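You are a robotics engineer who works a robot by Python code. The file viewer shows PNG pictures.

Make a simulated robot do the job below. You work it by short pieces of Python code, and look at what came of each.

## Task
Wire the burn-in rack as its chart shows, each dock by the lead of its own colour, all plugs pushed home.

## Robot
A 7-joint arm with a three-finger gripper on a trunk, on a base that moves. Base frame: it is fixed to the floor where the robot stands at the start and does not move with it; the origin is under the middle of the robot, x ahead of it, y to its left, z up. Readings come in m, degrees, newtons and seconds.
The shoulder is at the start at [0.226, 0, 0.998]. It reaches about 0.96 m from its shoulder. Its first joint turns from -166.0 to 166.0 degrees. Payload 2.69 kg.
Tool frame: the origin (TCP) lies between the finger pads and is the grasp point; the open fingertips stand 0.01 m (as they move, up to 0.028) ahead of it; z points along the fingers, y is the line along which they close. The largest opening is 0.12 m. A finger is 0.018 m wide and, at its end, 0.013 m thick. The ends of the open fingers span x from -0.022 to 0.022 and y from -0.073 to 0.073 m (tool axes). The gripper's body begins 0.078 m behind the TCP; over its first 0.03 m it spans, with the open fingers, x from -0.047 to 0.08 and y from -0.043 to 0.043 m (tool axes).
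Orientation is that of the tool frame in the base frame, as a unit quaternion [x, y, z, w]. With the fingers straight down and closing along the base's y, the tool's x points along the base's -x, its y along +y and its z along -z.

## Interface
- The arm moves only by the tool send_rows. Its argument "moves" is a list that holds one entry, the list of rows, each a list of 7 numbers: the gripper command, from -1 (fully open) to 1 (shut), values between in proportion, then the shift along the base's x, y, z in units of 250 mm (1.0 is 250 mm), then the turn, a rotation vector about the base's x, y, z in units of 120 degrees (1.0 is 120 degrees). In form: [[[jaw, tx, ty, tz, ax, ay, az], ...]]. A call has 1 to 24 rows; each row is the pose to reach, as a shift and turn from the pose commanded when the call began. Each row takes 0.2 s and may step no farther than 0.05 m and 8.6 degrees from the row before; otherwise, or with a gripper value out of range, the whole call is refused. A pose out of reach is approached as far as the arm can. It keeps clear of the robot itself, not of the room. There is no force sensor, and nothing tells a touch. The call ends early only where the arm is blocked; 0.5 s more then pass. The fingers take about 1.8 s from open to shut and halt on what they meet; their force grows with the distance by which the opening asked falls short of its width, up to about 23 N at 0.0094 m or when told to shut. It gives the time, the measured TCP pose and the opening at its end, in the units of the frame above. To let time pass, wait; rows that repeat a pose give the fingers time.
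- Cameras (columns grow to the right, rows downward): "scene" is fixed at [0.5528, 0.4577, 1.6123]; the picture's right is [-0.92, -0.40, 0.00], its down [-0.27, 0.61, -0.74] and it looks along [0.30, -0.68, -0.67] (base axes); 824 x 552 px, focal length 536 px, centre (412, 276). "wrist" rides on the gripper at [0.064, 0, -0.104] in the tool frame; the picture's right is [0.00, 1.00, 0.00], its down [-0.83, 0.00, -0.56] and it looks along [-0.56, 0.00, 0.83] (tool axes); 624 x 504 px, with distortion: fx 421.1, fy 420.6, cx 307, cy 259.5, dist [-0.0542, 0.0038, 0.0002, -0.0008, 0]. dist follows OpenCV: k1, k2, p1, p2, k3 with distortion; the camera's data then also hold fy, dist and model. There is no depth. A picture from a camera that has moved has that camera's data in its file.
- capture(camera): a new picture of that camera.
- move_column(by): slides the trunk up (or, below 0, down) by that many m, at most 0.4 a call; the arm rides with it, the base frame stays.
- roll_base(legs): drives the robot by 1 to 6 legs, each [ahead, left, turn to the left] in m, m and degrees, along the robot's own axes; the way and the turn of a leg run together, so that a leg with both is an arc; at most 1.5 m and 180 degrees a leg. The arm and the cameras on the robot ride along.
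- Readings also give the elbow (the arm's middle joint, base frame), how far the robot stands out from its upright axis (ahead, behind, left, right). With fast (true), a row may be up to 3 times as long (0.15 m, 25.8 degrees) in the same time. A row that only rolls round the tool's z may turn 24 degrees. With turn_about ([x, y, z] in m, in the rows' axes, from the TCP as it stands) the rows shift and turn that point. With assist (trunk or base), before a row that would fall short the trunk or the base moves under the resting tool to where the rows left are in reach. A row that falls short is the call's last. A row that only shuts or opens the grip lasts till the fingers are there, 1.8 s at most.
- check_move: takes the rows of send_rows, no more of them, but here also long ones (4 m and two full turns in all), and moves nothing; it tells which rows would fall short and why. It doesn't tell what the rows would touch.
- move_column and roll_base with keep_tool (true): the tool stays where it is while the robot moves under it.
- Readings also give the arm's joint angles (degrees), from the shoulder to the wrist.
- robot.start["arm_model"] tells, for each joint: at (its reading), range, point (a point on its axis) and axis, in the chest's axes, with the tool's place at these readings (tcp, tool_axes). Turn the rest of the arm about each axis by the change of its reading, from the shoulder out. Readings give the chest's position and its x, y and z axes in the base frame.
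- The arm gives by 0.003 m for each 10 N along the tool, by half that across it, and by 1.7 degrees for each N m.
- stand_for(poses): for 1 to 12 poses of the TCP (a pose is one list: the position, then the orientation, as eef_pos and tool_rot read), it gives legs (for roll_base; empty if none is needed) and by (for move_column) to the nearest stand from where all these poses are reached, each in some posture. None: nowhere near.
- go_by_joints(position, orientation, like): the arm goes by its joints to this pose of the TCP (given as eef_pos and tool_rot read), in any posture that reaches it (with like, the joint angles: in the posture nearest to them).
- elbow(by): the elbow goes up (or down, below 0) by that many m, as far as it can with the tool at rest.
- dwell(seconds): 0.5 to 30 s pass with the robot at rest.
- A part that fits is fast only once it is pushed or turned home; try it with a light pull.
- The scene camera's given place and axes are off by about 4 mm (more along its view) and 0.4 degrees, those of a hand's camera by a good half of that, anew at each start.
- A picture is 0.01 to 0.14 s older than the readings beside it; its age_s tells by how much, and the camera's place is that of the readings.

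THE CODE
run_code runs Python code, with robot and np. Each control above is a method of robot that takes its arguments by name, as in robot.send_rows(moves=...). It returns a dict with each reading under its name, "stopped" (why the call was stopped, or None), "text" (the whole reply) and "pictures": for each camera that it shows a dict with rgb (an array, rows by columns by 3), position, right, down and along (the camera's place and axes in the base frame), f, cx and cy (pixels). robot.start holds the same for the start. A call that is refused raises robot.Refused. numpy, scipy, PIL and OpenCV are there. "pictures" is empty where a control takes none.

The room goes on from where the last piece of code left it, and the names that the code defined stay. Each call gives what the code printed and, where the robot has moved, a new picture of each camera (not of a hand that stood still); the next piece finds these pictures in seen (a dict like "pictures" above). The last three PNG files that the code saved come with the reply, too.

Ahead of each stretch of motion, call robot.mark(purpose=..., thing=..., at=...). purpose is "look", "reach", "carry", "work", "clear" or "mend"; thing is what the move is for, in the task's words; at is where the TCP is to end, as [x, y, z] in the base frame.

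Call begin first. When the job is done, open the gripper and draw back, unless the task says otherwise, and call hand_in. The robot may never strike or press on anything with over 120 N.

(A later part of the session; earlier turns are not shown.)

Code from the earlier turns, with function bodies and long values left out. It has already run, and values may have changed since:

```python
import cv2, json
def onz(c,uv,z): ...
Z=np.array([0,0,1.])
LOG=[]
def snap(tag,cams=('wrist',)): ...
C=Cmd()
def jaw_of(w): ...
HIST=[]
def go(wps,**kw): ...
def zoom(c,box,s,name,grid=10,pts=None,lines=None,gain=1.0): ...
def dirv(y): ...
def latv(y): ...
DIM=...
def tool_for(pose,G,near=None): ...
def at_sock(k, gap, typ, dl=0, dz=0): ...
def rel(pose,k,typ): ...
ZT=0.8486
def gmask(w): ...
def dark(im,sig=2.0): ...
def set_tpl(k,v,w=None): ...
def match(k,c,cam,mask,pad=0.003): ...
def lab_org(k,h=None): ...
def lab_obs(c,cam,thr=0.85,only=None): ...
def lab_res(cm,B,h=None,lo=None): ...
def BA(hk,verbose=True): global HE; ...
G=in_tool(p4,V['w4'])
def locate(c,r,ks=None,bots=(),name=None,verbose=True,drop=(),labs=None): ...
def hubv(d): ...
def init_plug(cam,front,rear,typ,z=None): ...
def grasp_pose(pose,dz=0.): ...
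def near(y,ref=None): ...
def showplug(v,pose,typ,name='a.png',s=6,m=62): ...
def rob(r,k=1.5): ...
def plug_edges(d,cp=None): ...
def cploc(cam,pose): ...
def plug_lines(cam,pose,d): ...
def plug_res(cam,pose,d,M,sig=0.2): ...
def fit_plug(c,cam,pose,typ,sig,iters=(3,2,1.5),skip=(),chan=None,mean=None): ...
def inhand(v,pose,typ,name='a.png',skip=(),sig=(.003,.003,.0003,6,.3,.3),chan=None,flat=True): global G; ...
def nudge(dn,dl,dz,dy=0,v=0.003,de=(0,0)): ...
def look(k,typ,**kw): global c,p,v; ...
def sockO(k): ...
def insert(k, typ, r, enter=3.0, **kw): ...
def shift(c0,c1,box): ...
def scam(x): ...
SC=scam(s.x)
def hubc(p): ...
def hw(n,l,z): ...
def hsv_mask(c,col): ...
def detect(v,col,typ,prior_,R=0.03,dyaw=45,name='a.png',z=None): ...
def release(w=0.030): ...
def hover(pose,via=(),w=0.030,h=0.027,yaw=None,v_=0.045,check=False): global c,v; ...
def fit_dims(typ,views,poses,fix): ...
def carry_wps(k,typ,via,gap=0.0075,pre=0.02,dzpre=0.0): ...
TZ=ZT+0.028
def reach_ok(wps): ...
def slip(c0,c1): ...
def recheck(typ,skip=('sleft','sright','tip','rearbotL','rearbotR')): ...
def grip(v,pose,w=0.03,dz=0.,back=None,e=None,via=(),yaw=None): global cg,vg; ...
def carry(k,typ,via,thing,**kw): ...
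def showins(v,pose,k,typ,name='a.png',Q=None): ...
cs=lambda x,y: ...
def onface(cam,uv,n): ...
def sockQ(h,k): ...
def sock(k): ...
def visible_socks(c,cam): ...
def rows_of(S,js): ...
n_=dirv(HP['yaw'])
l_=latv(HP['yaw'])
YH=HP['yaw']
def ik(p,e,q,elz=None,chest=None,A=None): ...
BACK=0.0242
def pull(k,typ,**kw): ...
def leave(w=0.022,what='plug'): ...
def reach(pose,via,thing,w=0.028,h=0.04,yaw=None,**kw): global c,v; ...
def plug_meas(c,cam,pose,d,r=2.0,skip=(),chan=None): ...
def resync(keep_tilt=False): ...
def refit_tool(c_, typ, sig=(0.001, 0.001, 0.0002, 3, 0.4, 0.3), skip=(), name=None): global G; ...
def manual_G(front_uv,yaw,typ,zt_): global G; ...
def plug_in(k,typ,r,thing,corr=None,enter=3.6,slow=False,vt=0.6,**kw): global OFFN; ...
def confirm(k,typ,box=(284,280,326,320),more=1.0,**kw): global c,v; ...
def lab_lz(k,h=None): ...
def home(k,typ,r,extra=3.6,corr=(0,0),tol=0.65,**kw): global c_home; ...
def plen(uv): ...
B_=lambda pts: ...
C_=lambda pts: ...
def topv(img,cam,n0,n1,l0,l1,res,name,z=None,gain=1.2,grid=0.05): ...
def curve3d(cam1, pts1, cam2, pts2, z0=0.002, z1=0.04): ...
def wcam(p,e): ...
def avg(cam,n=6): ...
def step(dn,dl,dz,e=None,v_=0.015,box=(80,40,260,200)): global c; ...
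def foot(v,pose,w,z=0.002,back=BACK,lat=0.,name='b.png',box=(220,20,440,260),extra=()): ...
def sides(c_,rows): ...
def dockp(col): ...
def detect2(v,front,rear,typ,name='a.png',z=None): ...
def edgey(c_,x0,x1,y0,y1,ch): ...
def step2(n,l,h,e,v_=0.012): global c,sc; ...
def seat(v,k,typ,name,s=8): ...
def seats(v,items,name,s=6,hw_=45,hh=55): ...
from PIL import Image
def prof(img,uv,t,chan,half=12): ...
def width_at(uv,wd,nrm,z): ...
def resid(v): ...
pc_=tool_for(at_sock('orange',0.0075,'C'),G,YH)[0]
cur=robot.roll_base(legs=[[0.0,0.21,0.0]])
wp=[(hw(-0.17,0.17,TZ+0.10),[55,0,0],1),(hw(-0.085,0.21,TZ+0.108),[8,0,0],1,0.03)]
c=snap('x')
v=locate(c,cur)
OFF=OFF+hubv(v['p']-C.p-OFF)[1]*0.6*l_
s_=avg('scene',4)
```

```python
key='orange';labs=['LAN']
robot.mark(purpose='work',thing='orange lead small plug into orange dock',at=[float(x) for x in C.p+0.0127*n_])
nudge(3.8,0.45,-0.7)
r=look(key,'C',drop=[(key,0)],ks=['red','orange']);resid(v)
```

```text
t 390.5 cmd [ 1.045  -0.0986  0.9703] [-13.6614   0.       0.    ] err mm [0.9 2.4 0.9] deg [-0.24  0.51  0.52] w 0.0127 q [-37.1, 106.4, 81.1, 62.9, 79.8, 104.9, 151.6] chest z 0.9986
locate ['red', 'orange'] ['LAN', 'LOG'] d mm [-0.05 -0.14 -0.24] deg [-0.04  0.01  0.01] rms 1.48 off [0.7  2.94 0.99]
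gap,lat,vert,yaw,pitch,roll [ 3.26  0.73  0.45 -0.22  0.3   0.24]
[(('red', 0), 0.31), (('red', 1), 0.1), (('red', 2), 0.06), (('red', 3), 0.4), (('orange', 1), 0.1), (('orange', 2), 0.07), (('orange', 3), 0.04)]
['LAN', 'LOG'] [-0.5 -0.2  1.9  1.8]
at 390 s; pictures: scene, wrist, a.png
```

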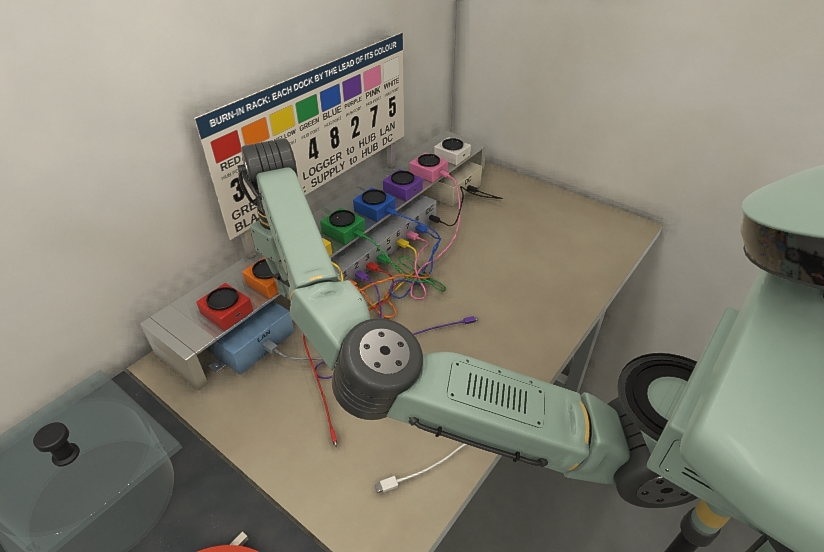

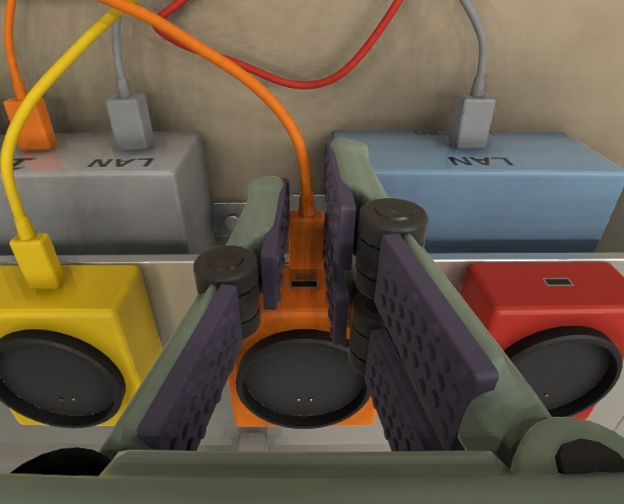

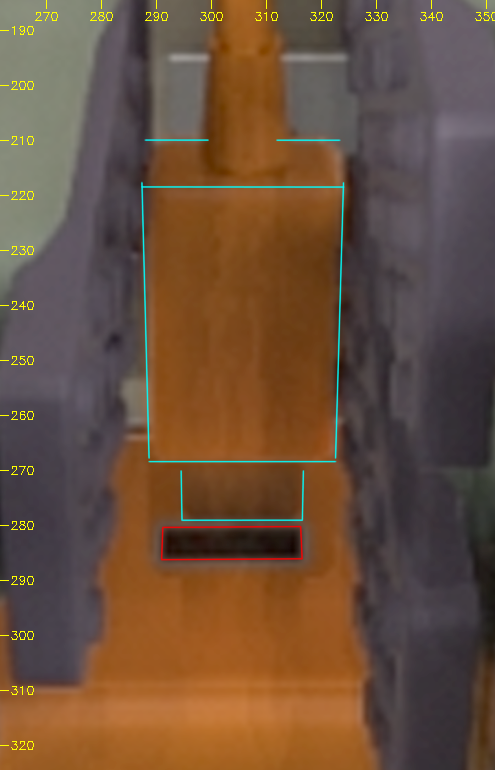

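```python
r=plug_in(key,'C',r,None,corr=(0.7,0.05),enter=3.3,slow=True,ks=['red'])
```

```text
t 391.5 cmd [ 1.0516 -0.1009  0.9702] [-13.5052   0.       0.    ] err mm [-0.4  3.3  1.6] deg [-0.39 -0.16  0.33] w 0.0127 q [-35.4, 106.4, 81.6, 59.9, 79.9, 105.6, 153.1] chest z 1.0011
locate ['red'] ['LAN', 'LOG'] d mm [ 0.05  0.35 -0.31] deg [ 0. -0. -0.] rms 1.67 off [-1.45  2.9   1.85]
gap,lat,vert,yaw,pitch,roll [-1.25 -0.09  0.91 -0.24 -0.36  0.08]
t 392.4 cmd [ 1.0575 -0.1023  0.9702] [-13.5052   0.       0.    ] err mm [-2.   4.3  0.5] deg [-0.27 -0.54  0.63] w 0.0127 q [-34.2, 106.4, 82.1, 57.6, 80.2, 106.0, 154.0] chest z 1.0011
locate ['red'] ['LAN', 'LOG'] d mm [ 0.   -0.94 -0.24] deg [-0.02 -0.    0.02] rms 1.63 off [-3.47  2.54  2.11]
gap,lat,vert,yaw,pitch,roll [-5.14 -0.2   0.97 -0.09 -0.74  0.36]
press 28 N; shoulder gap 0.34
t 393.1 cmd [ 1.0525 -0.1011  0.9702] [-13.5052   0.       0.    ] err mm [2.7 3.2 0.2] deg [-0.28  0.29  0.5 ] w 0.0127 q [-35.2, 106.4, 81.7, 59.4, 80.2, 105.2, 153.2] chest z 0.9996
locate ['red'] ['1', 'LAN', 'LOG'] d mm [-0.33 -0.24  0.79] deg [-0.03  0.01  0.01] rms 1.67 off [1.27 2.66 1.92]
gap,lat,vert,yaw,pitch,roll [-5.06 -0.15  1.21 -0.11  0.08  0.22]
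pull 4 N; shoulder gap 0.24
at 393 s; pictures: scene, wrist, a.png
```

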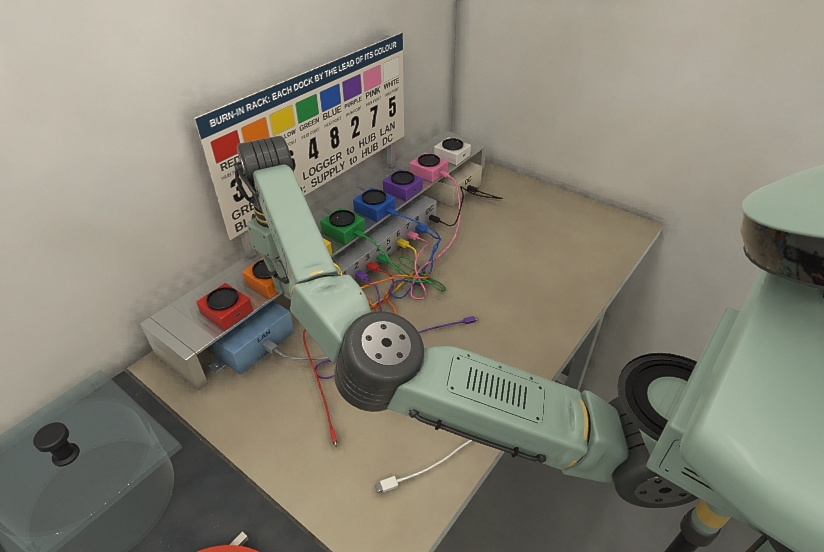

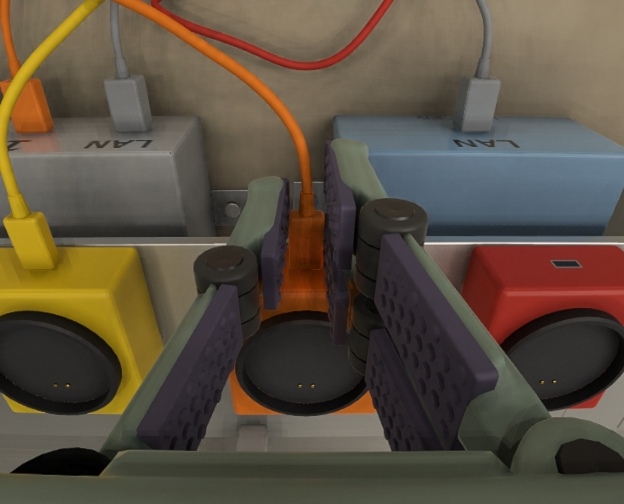

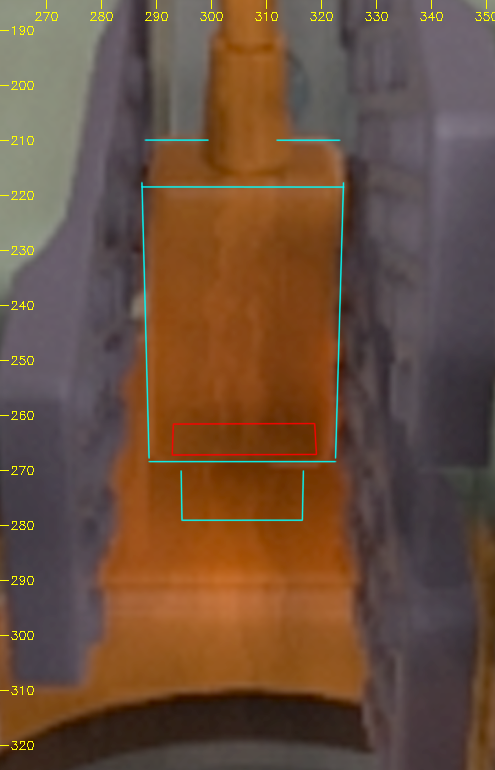

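```python
def hubpos(L_): return hubc(np.array(L_['eef_pos'],float))
cands=[(i,L_) for i,L_ in enumerate(LOG) if L_['cam']=='wrist' and L_['tag']=='so' and hubpos(L_)[2]>0.09 and hubpos(L_)[0]>0.001]
tiles=[]
for i,L_ in cands:
    g=L_['rgb'].astype(float).sum(2)
    pr=g[:,301:310].mean(1);d=np.gradient(pr)
    def edge(a,b,sgn):
        s=sgn*d[a:b];k=np.argmax(s);k=min(max(k,1),len(s)-2);return a+k+0.5*(s[k-1]-s[k+1])/(s[k-1]-2*s[k]+s[k+1])
    pr2=np.r_[g[:,291:297].mean(1)];
    print(i,np.round(hubpos(L_),4),'ring',round(edge(300,322,-1),2))
    t=zoom(L_,(284,180,328,325),5,None,grid=10,gain=1.6);cv2.putText(t,str(i),(60,60),0,0.7,(255,255,255),2);tiles.append(t)
Image.fromarray(np.hstack(tiles[:7])).save('a.png')
if len(tiles)>7: Image.fromarray(np.hstack(tiles[7:])).save('b.png')
```

```text
37 [ 0.0028 -0.2495  0.0984] ring 314.78
38 [ 0.0073 -0.2492  0.0973] ring 305.91
39 [ 0.0071 -0.2492  0.097 ] ring 306.01
150 [0.0017 0.1511 0.0979] ring 318.09
152 [0.0028 0.1501 0.0985] ring 316.79
153 [0.006  0.1493 0.0986] ring 307.81
154 [0.0056 0.1493 0.0981] ring 307.99
211 [ 0.0015 -0.0497  0.0994] ring 317.43
212 [ 0.0062 -0.049   0.0992] ring 308.78
213 [ 0.0058 -0.0491  0.0988] ring 307.89
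222 [0.0011 0.0502 0.0974] ring 320.64
223 [0.0016 0.0504 0.0974] ring 319.49
224 [0.0039 0.051  0.0978] ring 310.54
225 [0.0036 0.051  0.0975] ring 310.67
238 [0.0014 0.2506 0.0978] ring 318.35
239 [0.0057 0.2512 0.0967] ring 309.72
240 [0.0054 0.2513 0.0964] ring 309.97
at 393 s; pictures: a.png
```

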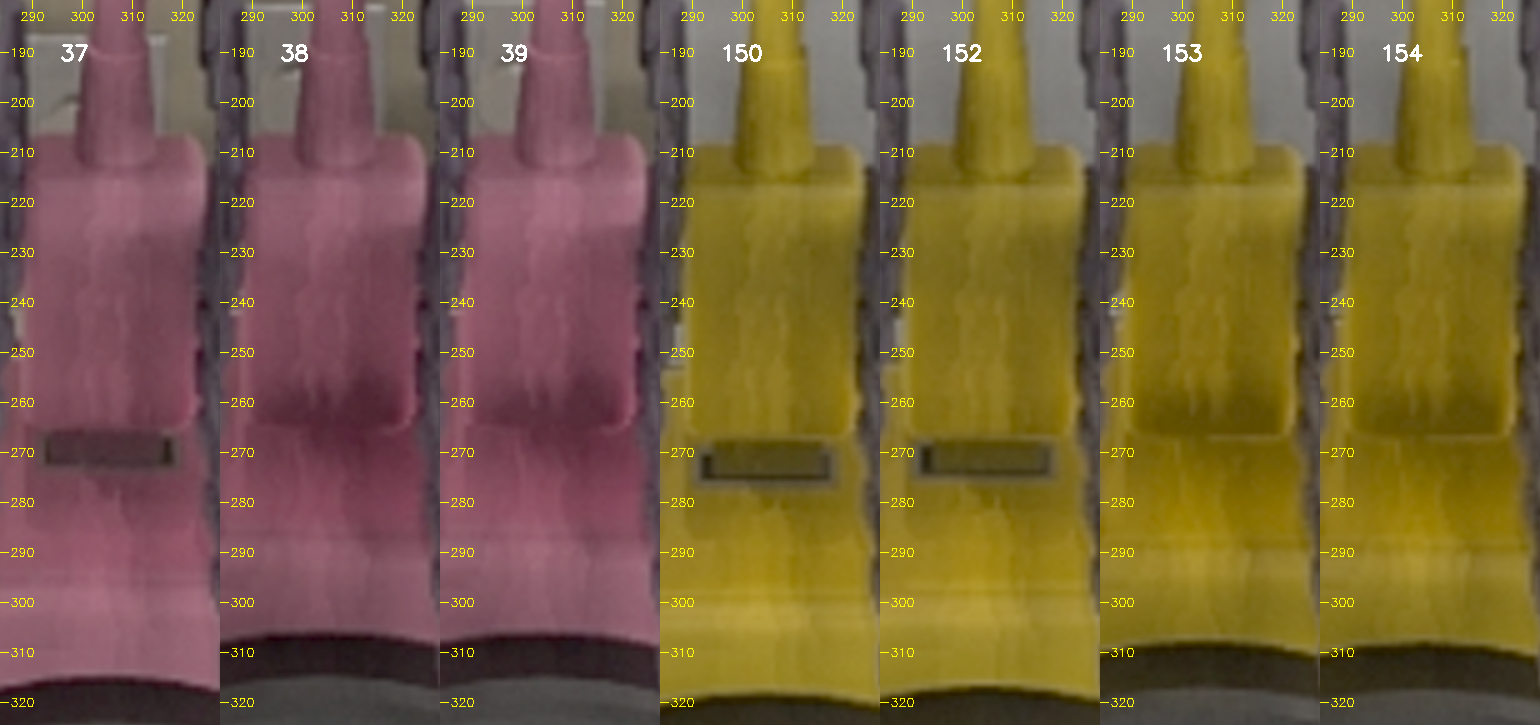

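```python
Ls=[L_ for L_ in LOG if L_['tag']=='sync'][-1]
zoom(Ls,(20,320,110,410),10,'a.png',grid=10,gain=1.4)
s_=avg('scene',10);zoom(s_,(315,415,355,455),20,'b.png',grid=5,gain=1.3)
zoom(s_,(270,270,400,460),5,'c.png',grid=10,gain=1.2)
```

```text
at 393 s; pictures: a.png, b.png, c.png
```

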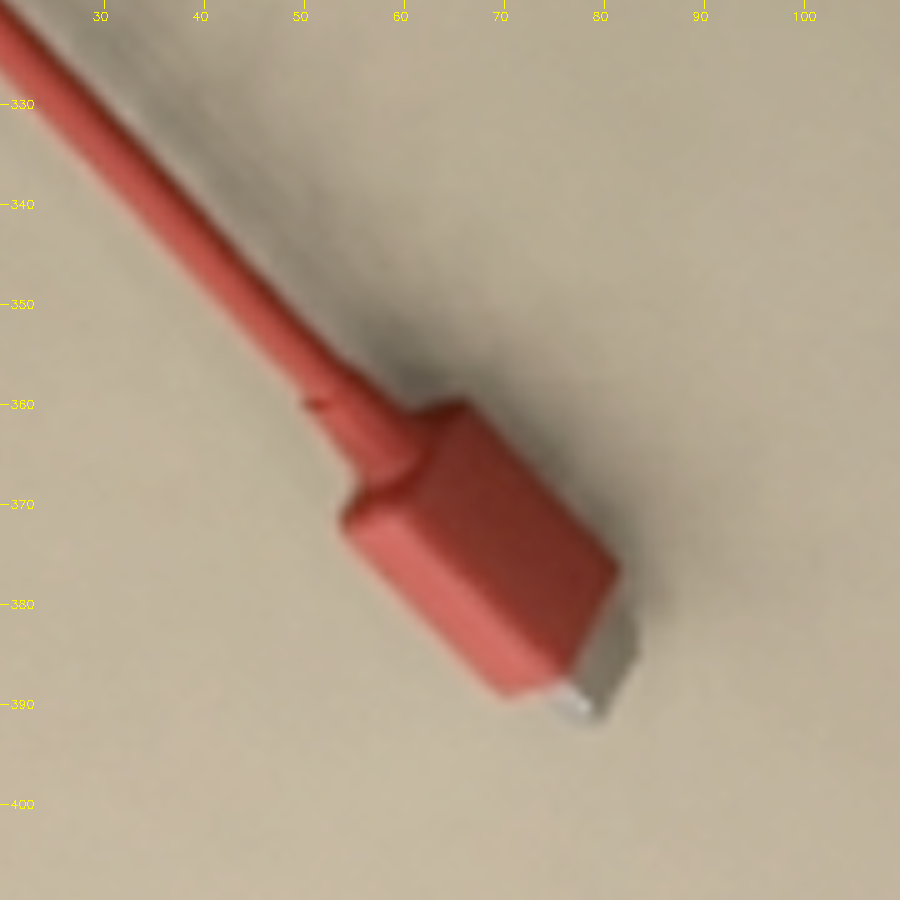

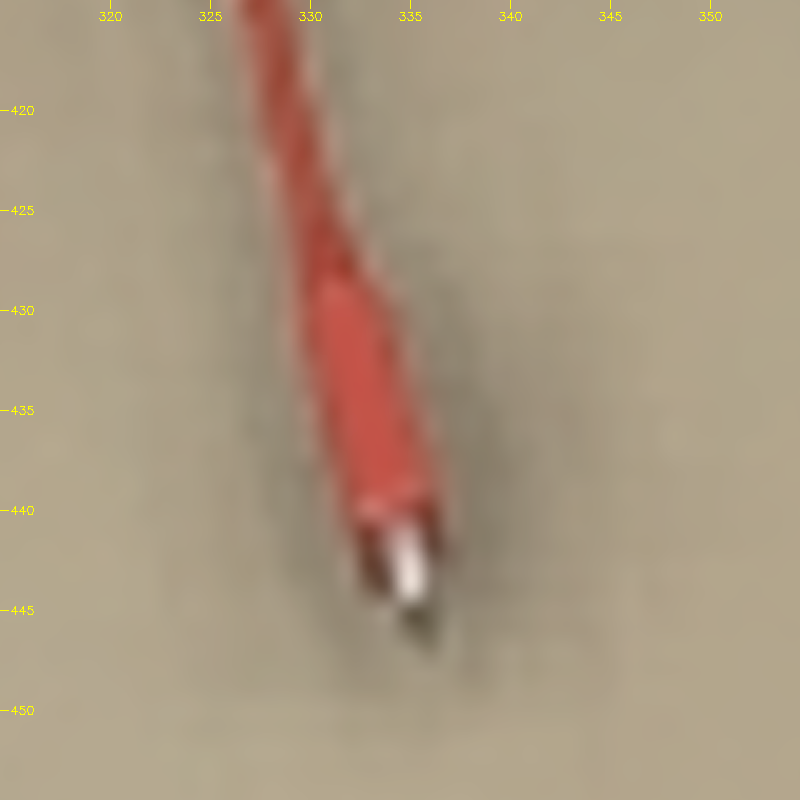

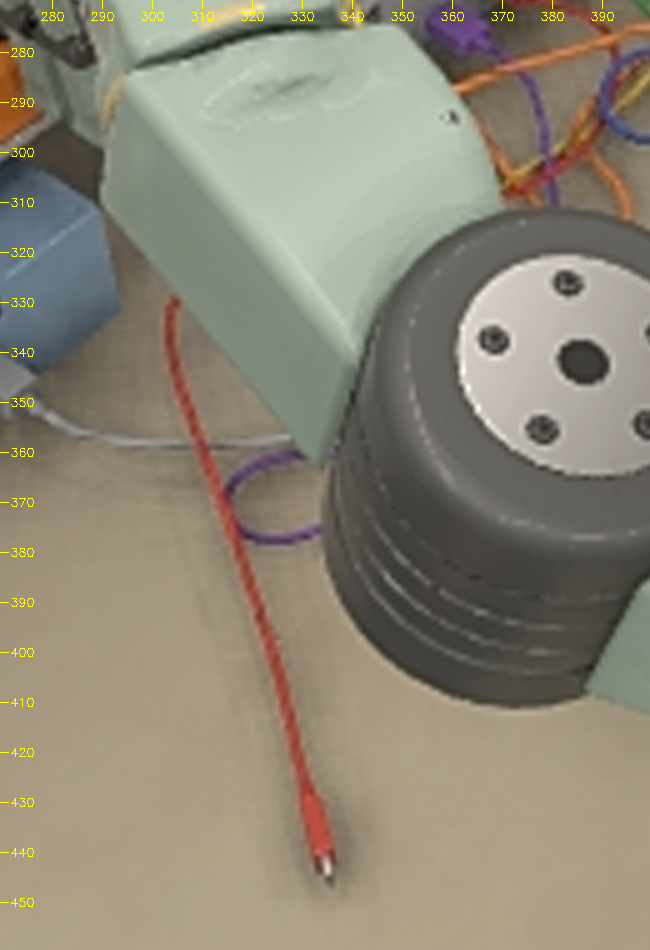

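```python
seg=[];prev=None
for i,h in enumerate(HIST):
    d=h[2];w=d['gripper_width'];held=(w<0.0175)
    t=d['time']
    if t<250: continue
    print(i,round(t,1),np.round(hubc(h[0]),3),np.round(h[1][0]),w) if (t<325 and held) else None
print([(i,L_['tag']) for i,L_ in enumerate(LOG) if L_['cam']=='scene'][-30:])
```

```text
131 250.7 [-0.326  0.315  0.003] 126.0 0.016
132 255.5 [-0.04   0.083  0.025] -14.0 0.016
133 256.9 [-0.029  0.083  0.025] -14.0 0.016
134 258.1 [-0.021  0.083  0.026] -14.0 0.016
135 258.4 [-0.02   0.083  0.026] -14.0 0.016
136 259.2 [-0.025  0.083  0.026] -14.0 0.016
140 268.3 [-0.325  0.229  0.003] 133.0 0.013
141 270.8 [-0.262  0.055  0.003] 200.0 0.013
143 273.8 [-0.155  0.253  0.04 ] 180.0 0.0142
144 275.3 [-0.152  0.253  0.007] 180.0 0.0015
145 278.2 [-0.11   0.42   0.235] 180.0 0.0009
146 280.4 [-0.13   0.46   0.365] 180.0 0.0009
147 285.1 [-0.09   0.33   0.475] 180.0 0.0002
148 292.3 [-0.359  0.314  0.171] 169.0 0.0002
149 294.6 [-0.35   0.165  0.011] 166.0 0.0002
152 300.8 [-0.163  0.282  0.006] 130.0 0.0026
153 302.8 [-0.222  0.318  0.027] 175.0 0.0026
154 304.4 [-0.285  0.295  0.027] 175.0 0.0026
155 306.7 [-0.268  0.222  0.006] 222.0 0.0026
158 312.2 [-0.252  0.37   0.003] 162.0 0.0161
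159 317.5 [-0.068  0.051  0.067] -12.0 0.0161
160 318.6 [-0.041  0.049  0.026] -12.0 0.0161
161 319.9 [-0.03   0.049  0.027] -12.0 0.0161
162 320.9 [-0.022  0.049  0.027] -12.0 0.0161
163 321.7 [-0.026  0.049  0.027] -12.0 0.0161
[(120, 'x'), (124, 'x'), (126, 'x'), (128, 'x'), (136, 'x'), (144, 'x'), (148, 'x'), (158, 'x'), (167, 'x'), (171, 'x'), (173, 'x'), (175, 'x'), (176, 'x'), (177, 'x'), (179, 'x'), (182, 'x'), (184, 'x'), (188, 'x'), (198, 'x'), (207, 'x'), (209, 'x'), (215, 'x'), (218, 'x'), (220, 'x'), (227, 'x'), (230, 'x'), (232, 'x'), (234, 'x'), (236, 'x'), (241, 'x')]
at 393 s; pictures: none, as the robot has not moved
```

```python
tiles=[]
for i in (173,175,176,177,179,182,184,188):
    L_=LOG[i];t=zoom(L_,(270,280,440,480),2.2,None,grid=0,gain=1.2)
    cv2.putText(t,'%d %s'%(i,np.round(hubpos(L_)[:2],2)),(5,20),0,0.55,(255,255,0),1);tiles.append(t)
Image.fromarray(np.vstack([np.hstack(tiles[:4]),np.hstack(tiles[4:])])).save('a.png')
zoom(LOG[218],(290,260,410,390),8,'b.png',grid=10,gain=1.2)
idx=[i for i,L_ in enumerate(LOG) if L_['cam']=='wrist' and i>228];print([(i,LOG[i]['tag'],np.round(hubpos(LOG[i]),3)) for i in idx])
```

```text
[(229, 'grip', array([-0.217, -0.198,  0.003])), (231, 'sync', array([-0.243,  0.124,  0.092])), (233, 'x', array([-0.083,  0.214,  0.111])), (235, 'so', array([-0.008,  0.25 ,  0.099])), (237, 'so', array([-0.004,  0.251,  0.097])), (238, 'so', array([0.001, 0.251, 0.098])), (239, 'so', array([0.006, 0.251, 0.097])), (240, 'so', array([0.005, 0.251, 0.096]))]
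at 393 s; pictures: a.png, b.png
```

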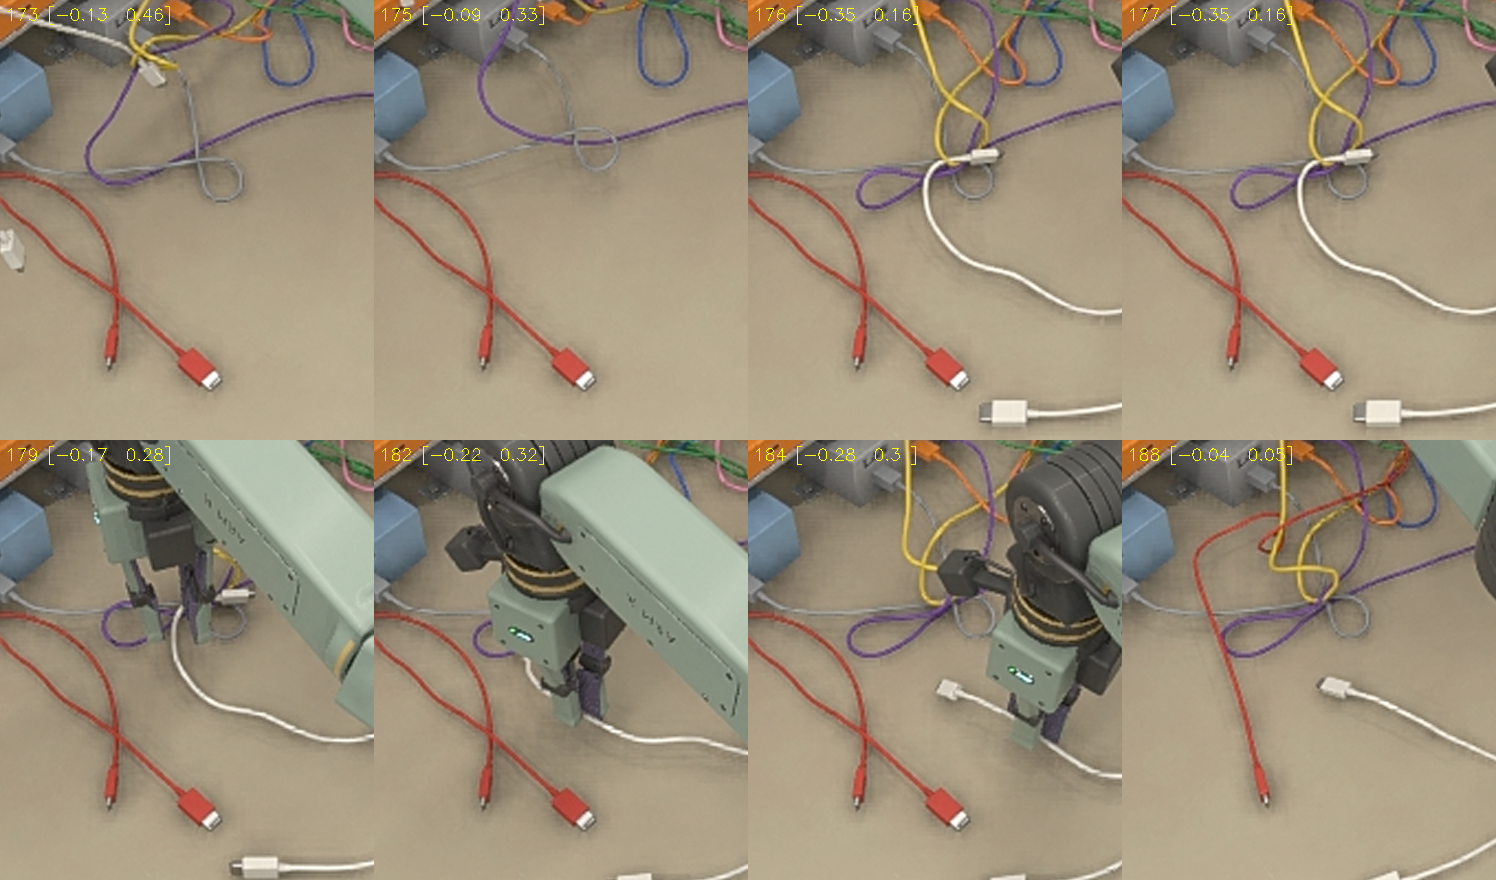

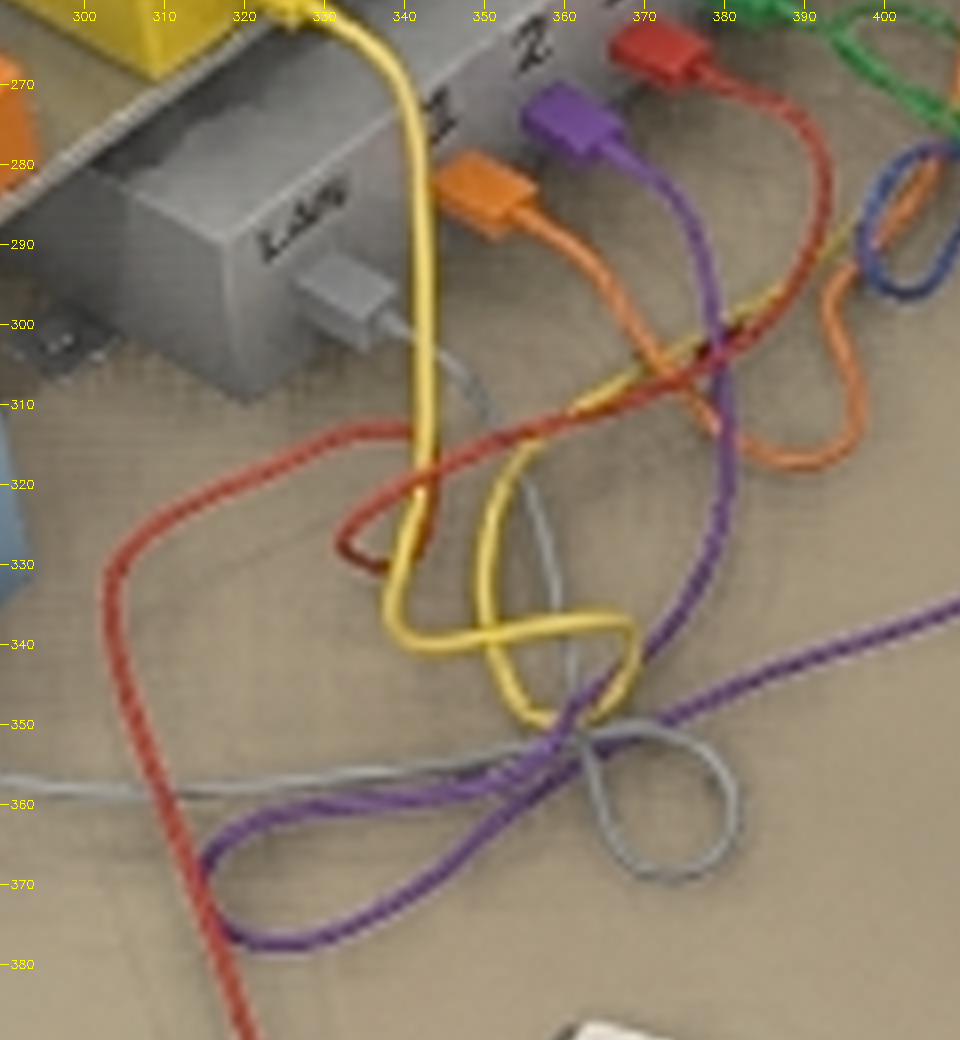

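```python
q=onz(SC,[(334.2,440.2),(331.4,429)],ZT+0.0124);dd=q[0]-q[1];yr=np.degrees(np.arctan2(dd[1],dd[0]));print(hubc(q[0]),hubc(q[1]),np.linalg.norm(dd),yr)
q2=onz(SC,[(329.5,424),(322,396)],ZT+0.008);d2=q2[0]-q2[1];print(np.degrees(np.arctan2(d2[1],d2[0])))
m=q.mean(0)+dirv(yr)*DIM['C']['L']/2
poseR=np.r_[m[0],m[1],ZT+0.0062,yr,0,90]
pose=poseR.copy();pose[:3]-=0.00625*latv(yr);pose[4:]=0
w0=leave(0.022,'orange lead small plug')
via0=[w0,(hw(-0.065,0.275,TZ+0.15),[10,0,0],jaw_of(0.025)),(hw(-0.17,0.36,TZ+0.11),[90,0,0],jaw_of(0.025))]
reach(pose,via0,'red lead small plug',w=0.025,h=0.035,yaw=yr)
zoom(c,(240,120,380,280),6,'a.png',grid=10,gain=1.3)
```

```text
[-0.228   0.3912 -0.013 ] [-0.2105  0.3795 -0.013 ] 0.021005439306888772 132.63387800510392
133.4789328919658
t 398.7 cmd [0.8814 0.0769 0.9122] [132.6339   0.       0.    ] err mm [1.4 2.3 0. ] deg [-0.28  0.22  0.35] w 0.0247 q [-80.5, 109.4, 81.1, 108.2, 68.4, 92.2, 4.1] chest z 0.997
locate [] [] d mm [0. 0. 0.] deg [0. 0. 0.] rms 0.0 off [ 0.81  2.34 -0.21]
at 399 s; pictures: scene, wrist, a.png
```

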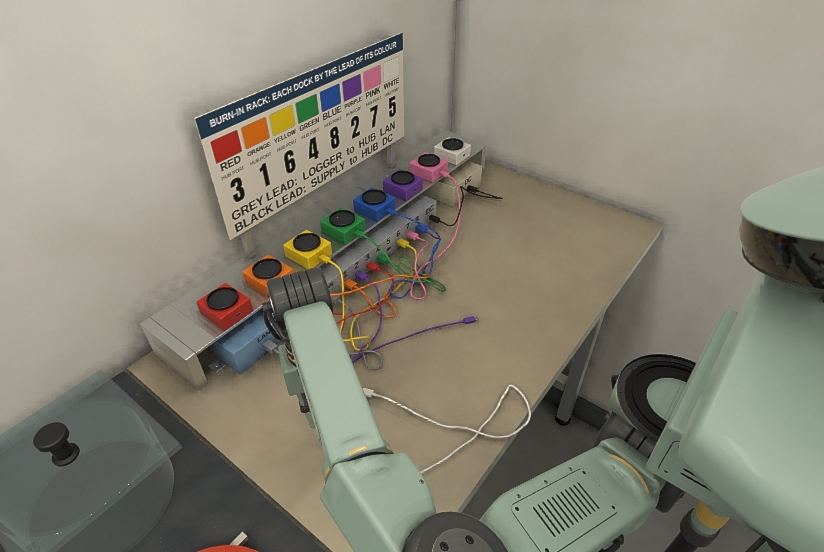

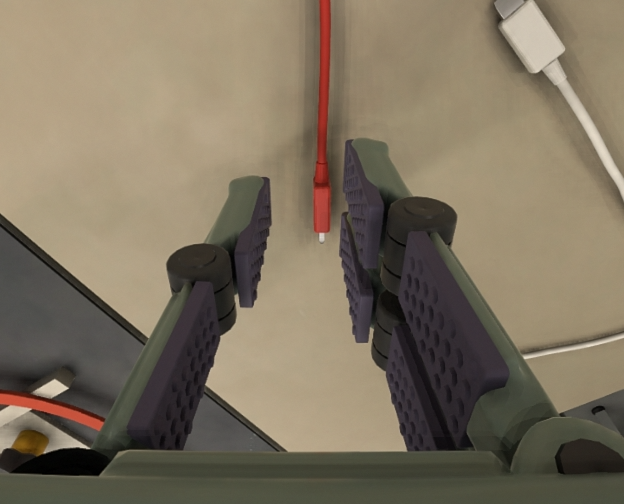

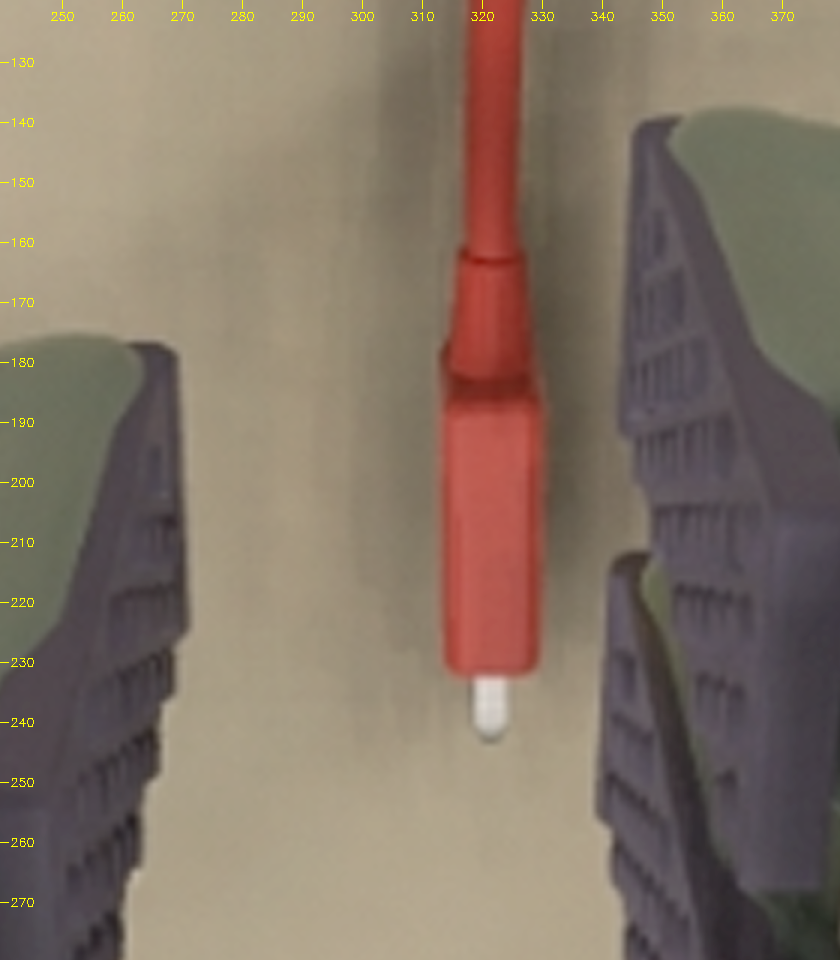

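```python
q=onz(v['cam'],[(321.4,232),(321.8,186)],ZT+0.0124);dd=q[0]-q[1];yr2=np.degrees(np.arctan2(dd[1],dd[0]));print(np.linalg.norm(dd),yr2)
ax=dirv(yr2);la=latv(yr2);sh=q.mean(0)+ax*DIM['C']['L']/2
off=0.5*(v['p']-C.p)+0.5*OFF
base=sh-BACK*ax;base[2]=TZ;base=base-off
print((v['p']-sh)@la,(v['p']-sh)@ax)
a=base-0.00625*la+0.0078*Z
b=a-0.0112*la+0.0036*Z
robot.mark(purpose='work',thing='tip the red lead small plug flat',at=[float(x) for x in b])
go([(a+0.006*Z,[yr2,0,0],C.jaw,0.015),(a,[yr2,0,0],C.jaw,0.006),(b,[yr2,0,0],C.jaw,0.005)])
c=snap('hover');v=locate(c,cur);zoom(c,(240,120,380,300),5,'a.png',grid=10,gain=1.3)
```

```text
0.02112438939302462 133.20882392850936
-0.006469786599427488 -0.025522656401280795
t 400.6 cmd [0.8887 0.0852 0.8881] [133.2088   0.       0.    ] err mm [2.  2.9 0.6] deg [-0.24  0.18  0.45] w 0.0247 q [-80.3, 107.7, 83.7, 107.8, 70.9, 90.6, 4.6] chest z 0.997
locate [] [] d mm [0. 0. 0.] deg [0. 0. 0.] rms 0.0 off [1.02 2.83 1.14]
at 401 s; pictures: scene, wrist, a.png
```

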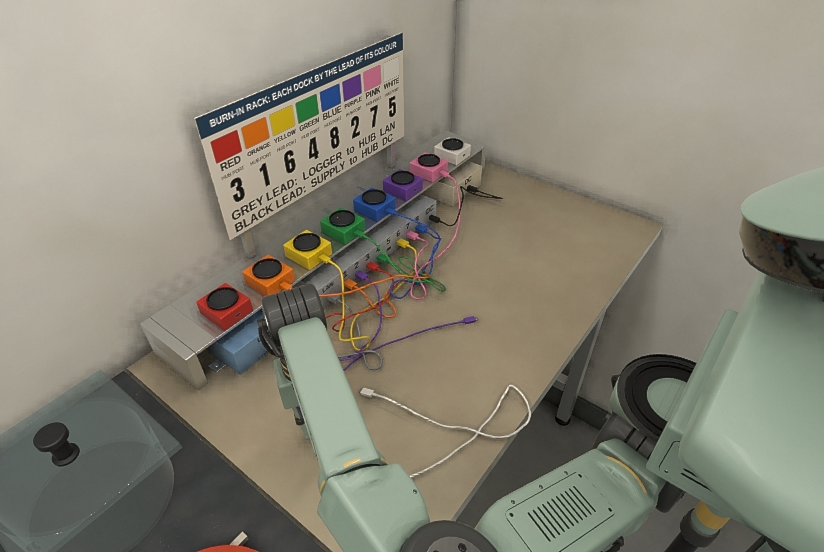

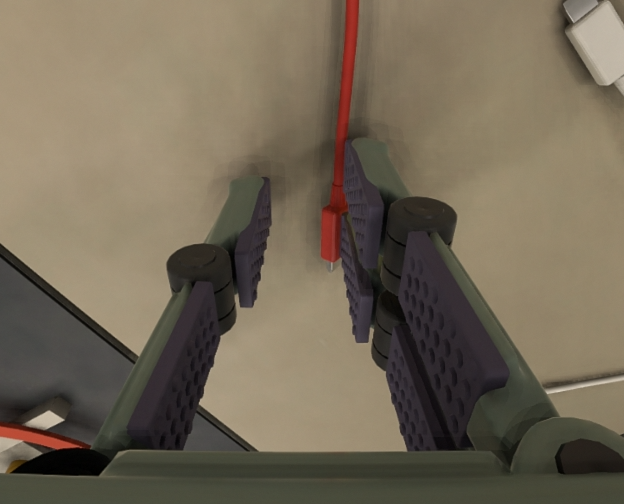

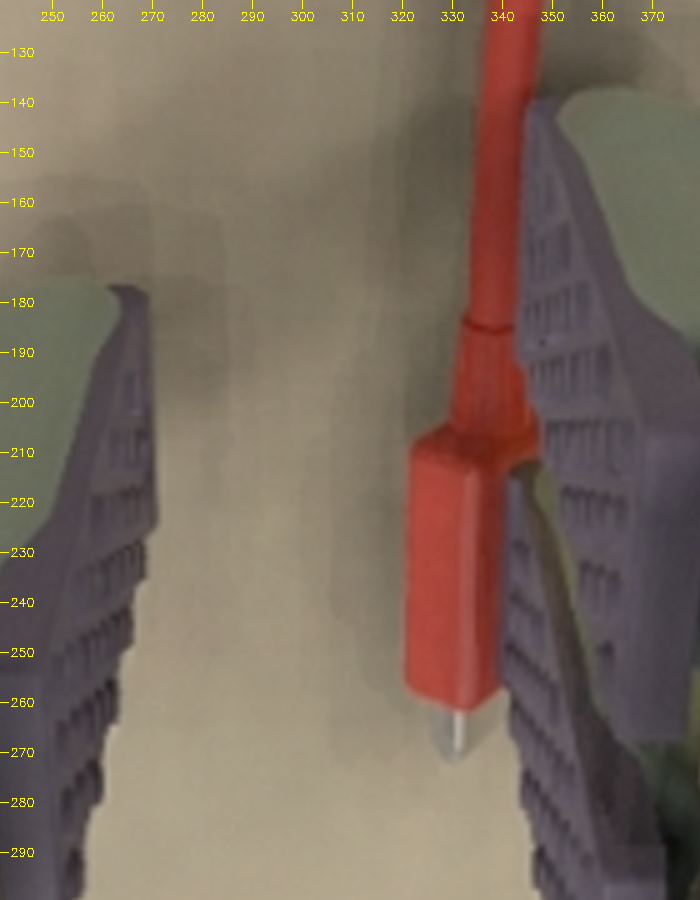

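```python
print((v['p'][2]-TZ)*1e3,(v['p']-sh)@la)
p0=C.p.copy();dzz=0.0076-(v['p'][2]-TZ)
b2=p0-0.0048*la+dzz*Z
go([(p0-0.003*la+0.3*dzz*Z,C.e.copy(),C.jaw,0.004),(b2,C.e.copy(),C.jaw,0.004)])
c=snap('hover');v=locate(c,cur);zoom(c,(240,120,380,300),5,'a.png',grid=10,gain=1.3);print((v['p'][2]-TZ)*1e3,(v['p']-sh)@la)
```

```text
12.647486357756922 -0.017953264438128926
t 401.4 cmd [0.8922 0.0885 0.8831] [133.2088   0.       0.    ] err mm [3.3 3.2 1.3] deg [-0.24  0.18  0.45] w 0.0245 q [-80.1, 107.3, 84.3, 107.0, 71.4, 90.5, 5.4] chest z 0.9971
locate [] [] d mm [0. 0. 0.] deg [0. 0. 0.] rms 0.0 off [1.71 3.46 1.71]
8.167183856929604 -0.0236634198971939
at 401 s; pictures: scene, wrist, a.png
```

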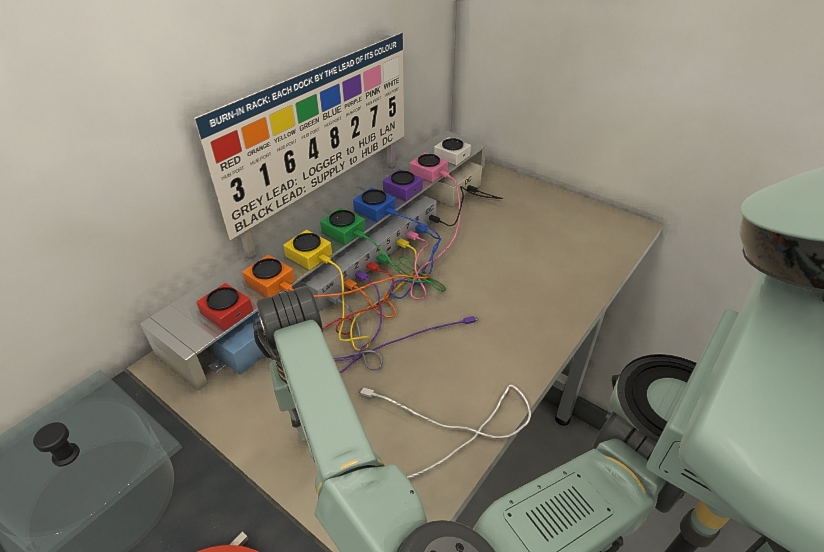

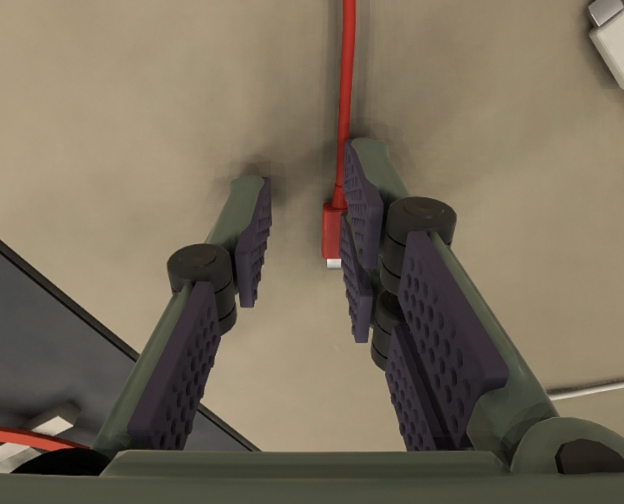

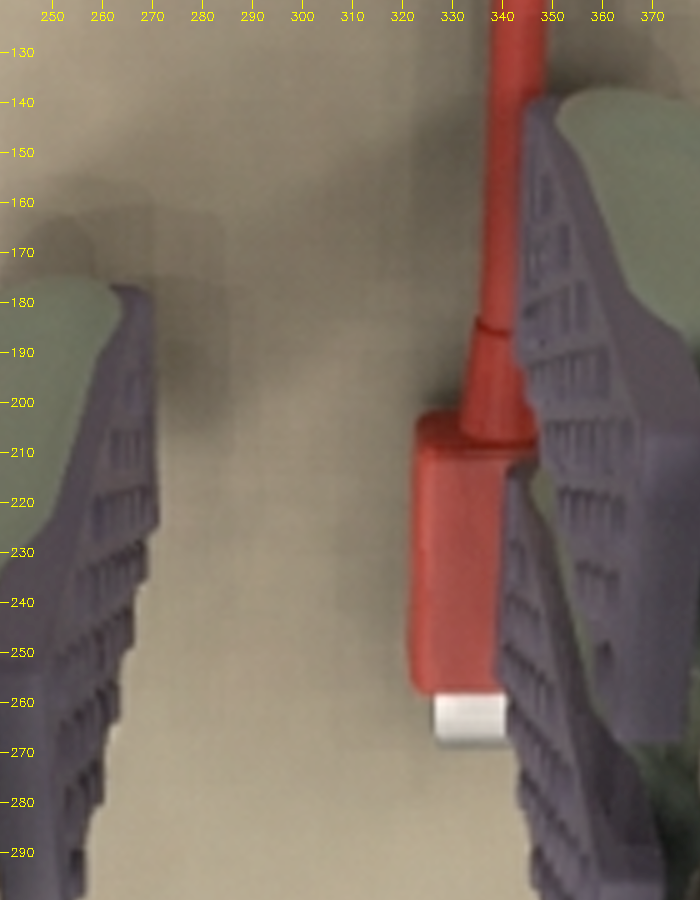

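```python
robot.mark(purpose='reach',thing='red lead small plug',at=[float(x) for x in C.p+0.0122*la-0.008*Z])
go([(C.p+0.0122*la+0.001*Z+0.0015*ax,C.e.copy(),C.jaw,0.007)])
c=snap('hover');v=locate(c,cur)
pr=np.r_[(sh-0.0115*la)[:2],ZT+0.0035,yr2,0,0]
pose=detect(v,'red','C',pr,R=0.01,dyaw=20)
```

```text
t 402.5 cmd [0.8822 0.0812 0.8841] [133.2088   0.       0.    ] err mm [0.9 1.7 0.3] deg [-0.24  0.18  0.45] w 0.0251 q [-80.8, 107.6, 83.7, 109.5, 71.0, 90.0, 3.5] chest z 0.997
locate [] [] d mm [0. 0. 0.] deg [0. 0. 0.] rms 0.0 off [0.83 2.05 0.7 ]
detect red C score 0.67 [  0.8582   0.0978   0.852  130.5775  -0.1049   0.0717] fit 2.11 hub [-0.2322  0.3951]
at 402 s; pictures: scene, wrist, a.png
```

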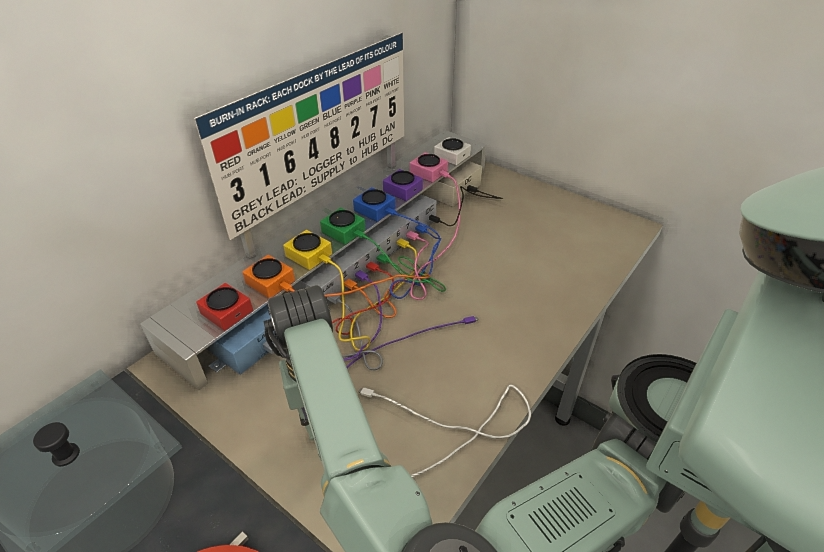

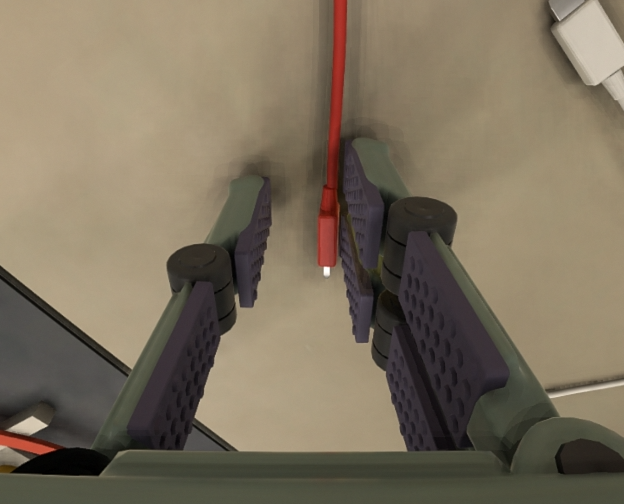

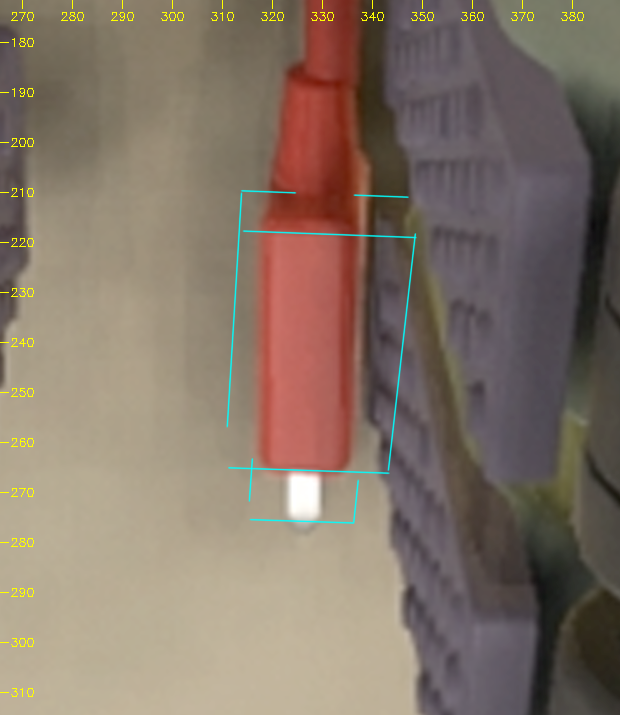

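```python
q=onz(v['cam'],[(326.4,265.5),(327.2,216)],ZT+0.0124);dd=q[0]-q[1];yr3=np.degrees(np.arctan2(dd[1],dd[0]));print(np.linalg.norm(dd),yr3)
sh=q.mean(0)+ax*DIM['C']['L']/2;rl=(v['p']-sh)@la;ra=(v['p']-sh)@ax;hz=v['p'][2]-TZ;print(rl,ra,hz)
a=C.p+((0.0125-0.00325-0.002)-rl)*la+(-0.0125-ra)*ax+(0.0082-hz)*Z
b=a+0.0105*la+0.0032*Z
robot.mark(purpose='mend',thing='tip the red lead small plug flat',at=[float(x) for x in b])
go([(a,C.e.copy(),C.jaw,0.012),(b,C.e.copy(),C.jaw,0.005)])
c=snap('hover');v=locate(c,cur);zoom(c,(240,120,380,300),5,'a.png',grid=10,gain=1.3);print((v['p'][2]-TZ)*1e3,(v['p']-sh)@la)
```

```text
0.020583404160953684 133.89262572323386
-0.007523260963152662 -0.024070490565249875 0.00815899172414114
t 403.9 cmd [0.8559 0.0723 0.8873] [133.2088   0.       0.    ] err mm [2.4 2.3 0.3] deg [-0.24  0.18  0.45] w 0.0251 q [-83.3, 108.2, 81.9, 114.8, 69.8, 89.6, 0.5] chest z 0.997
locate [] [] d mm [0. 0. 0.] deg [0. 0. 0.] rms 0.0 off [1.13 2.05 0.67]
11.370666883613211 0.01758949852956258
at 404 s; pictures: scene, wrist, a.png
```

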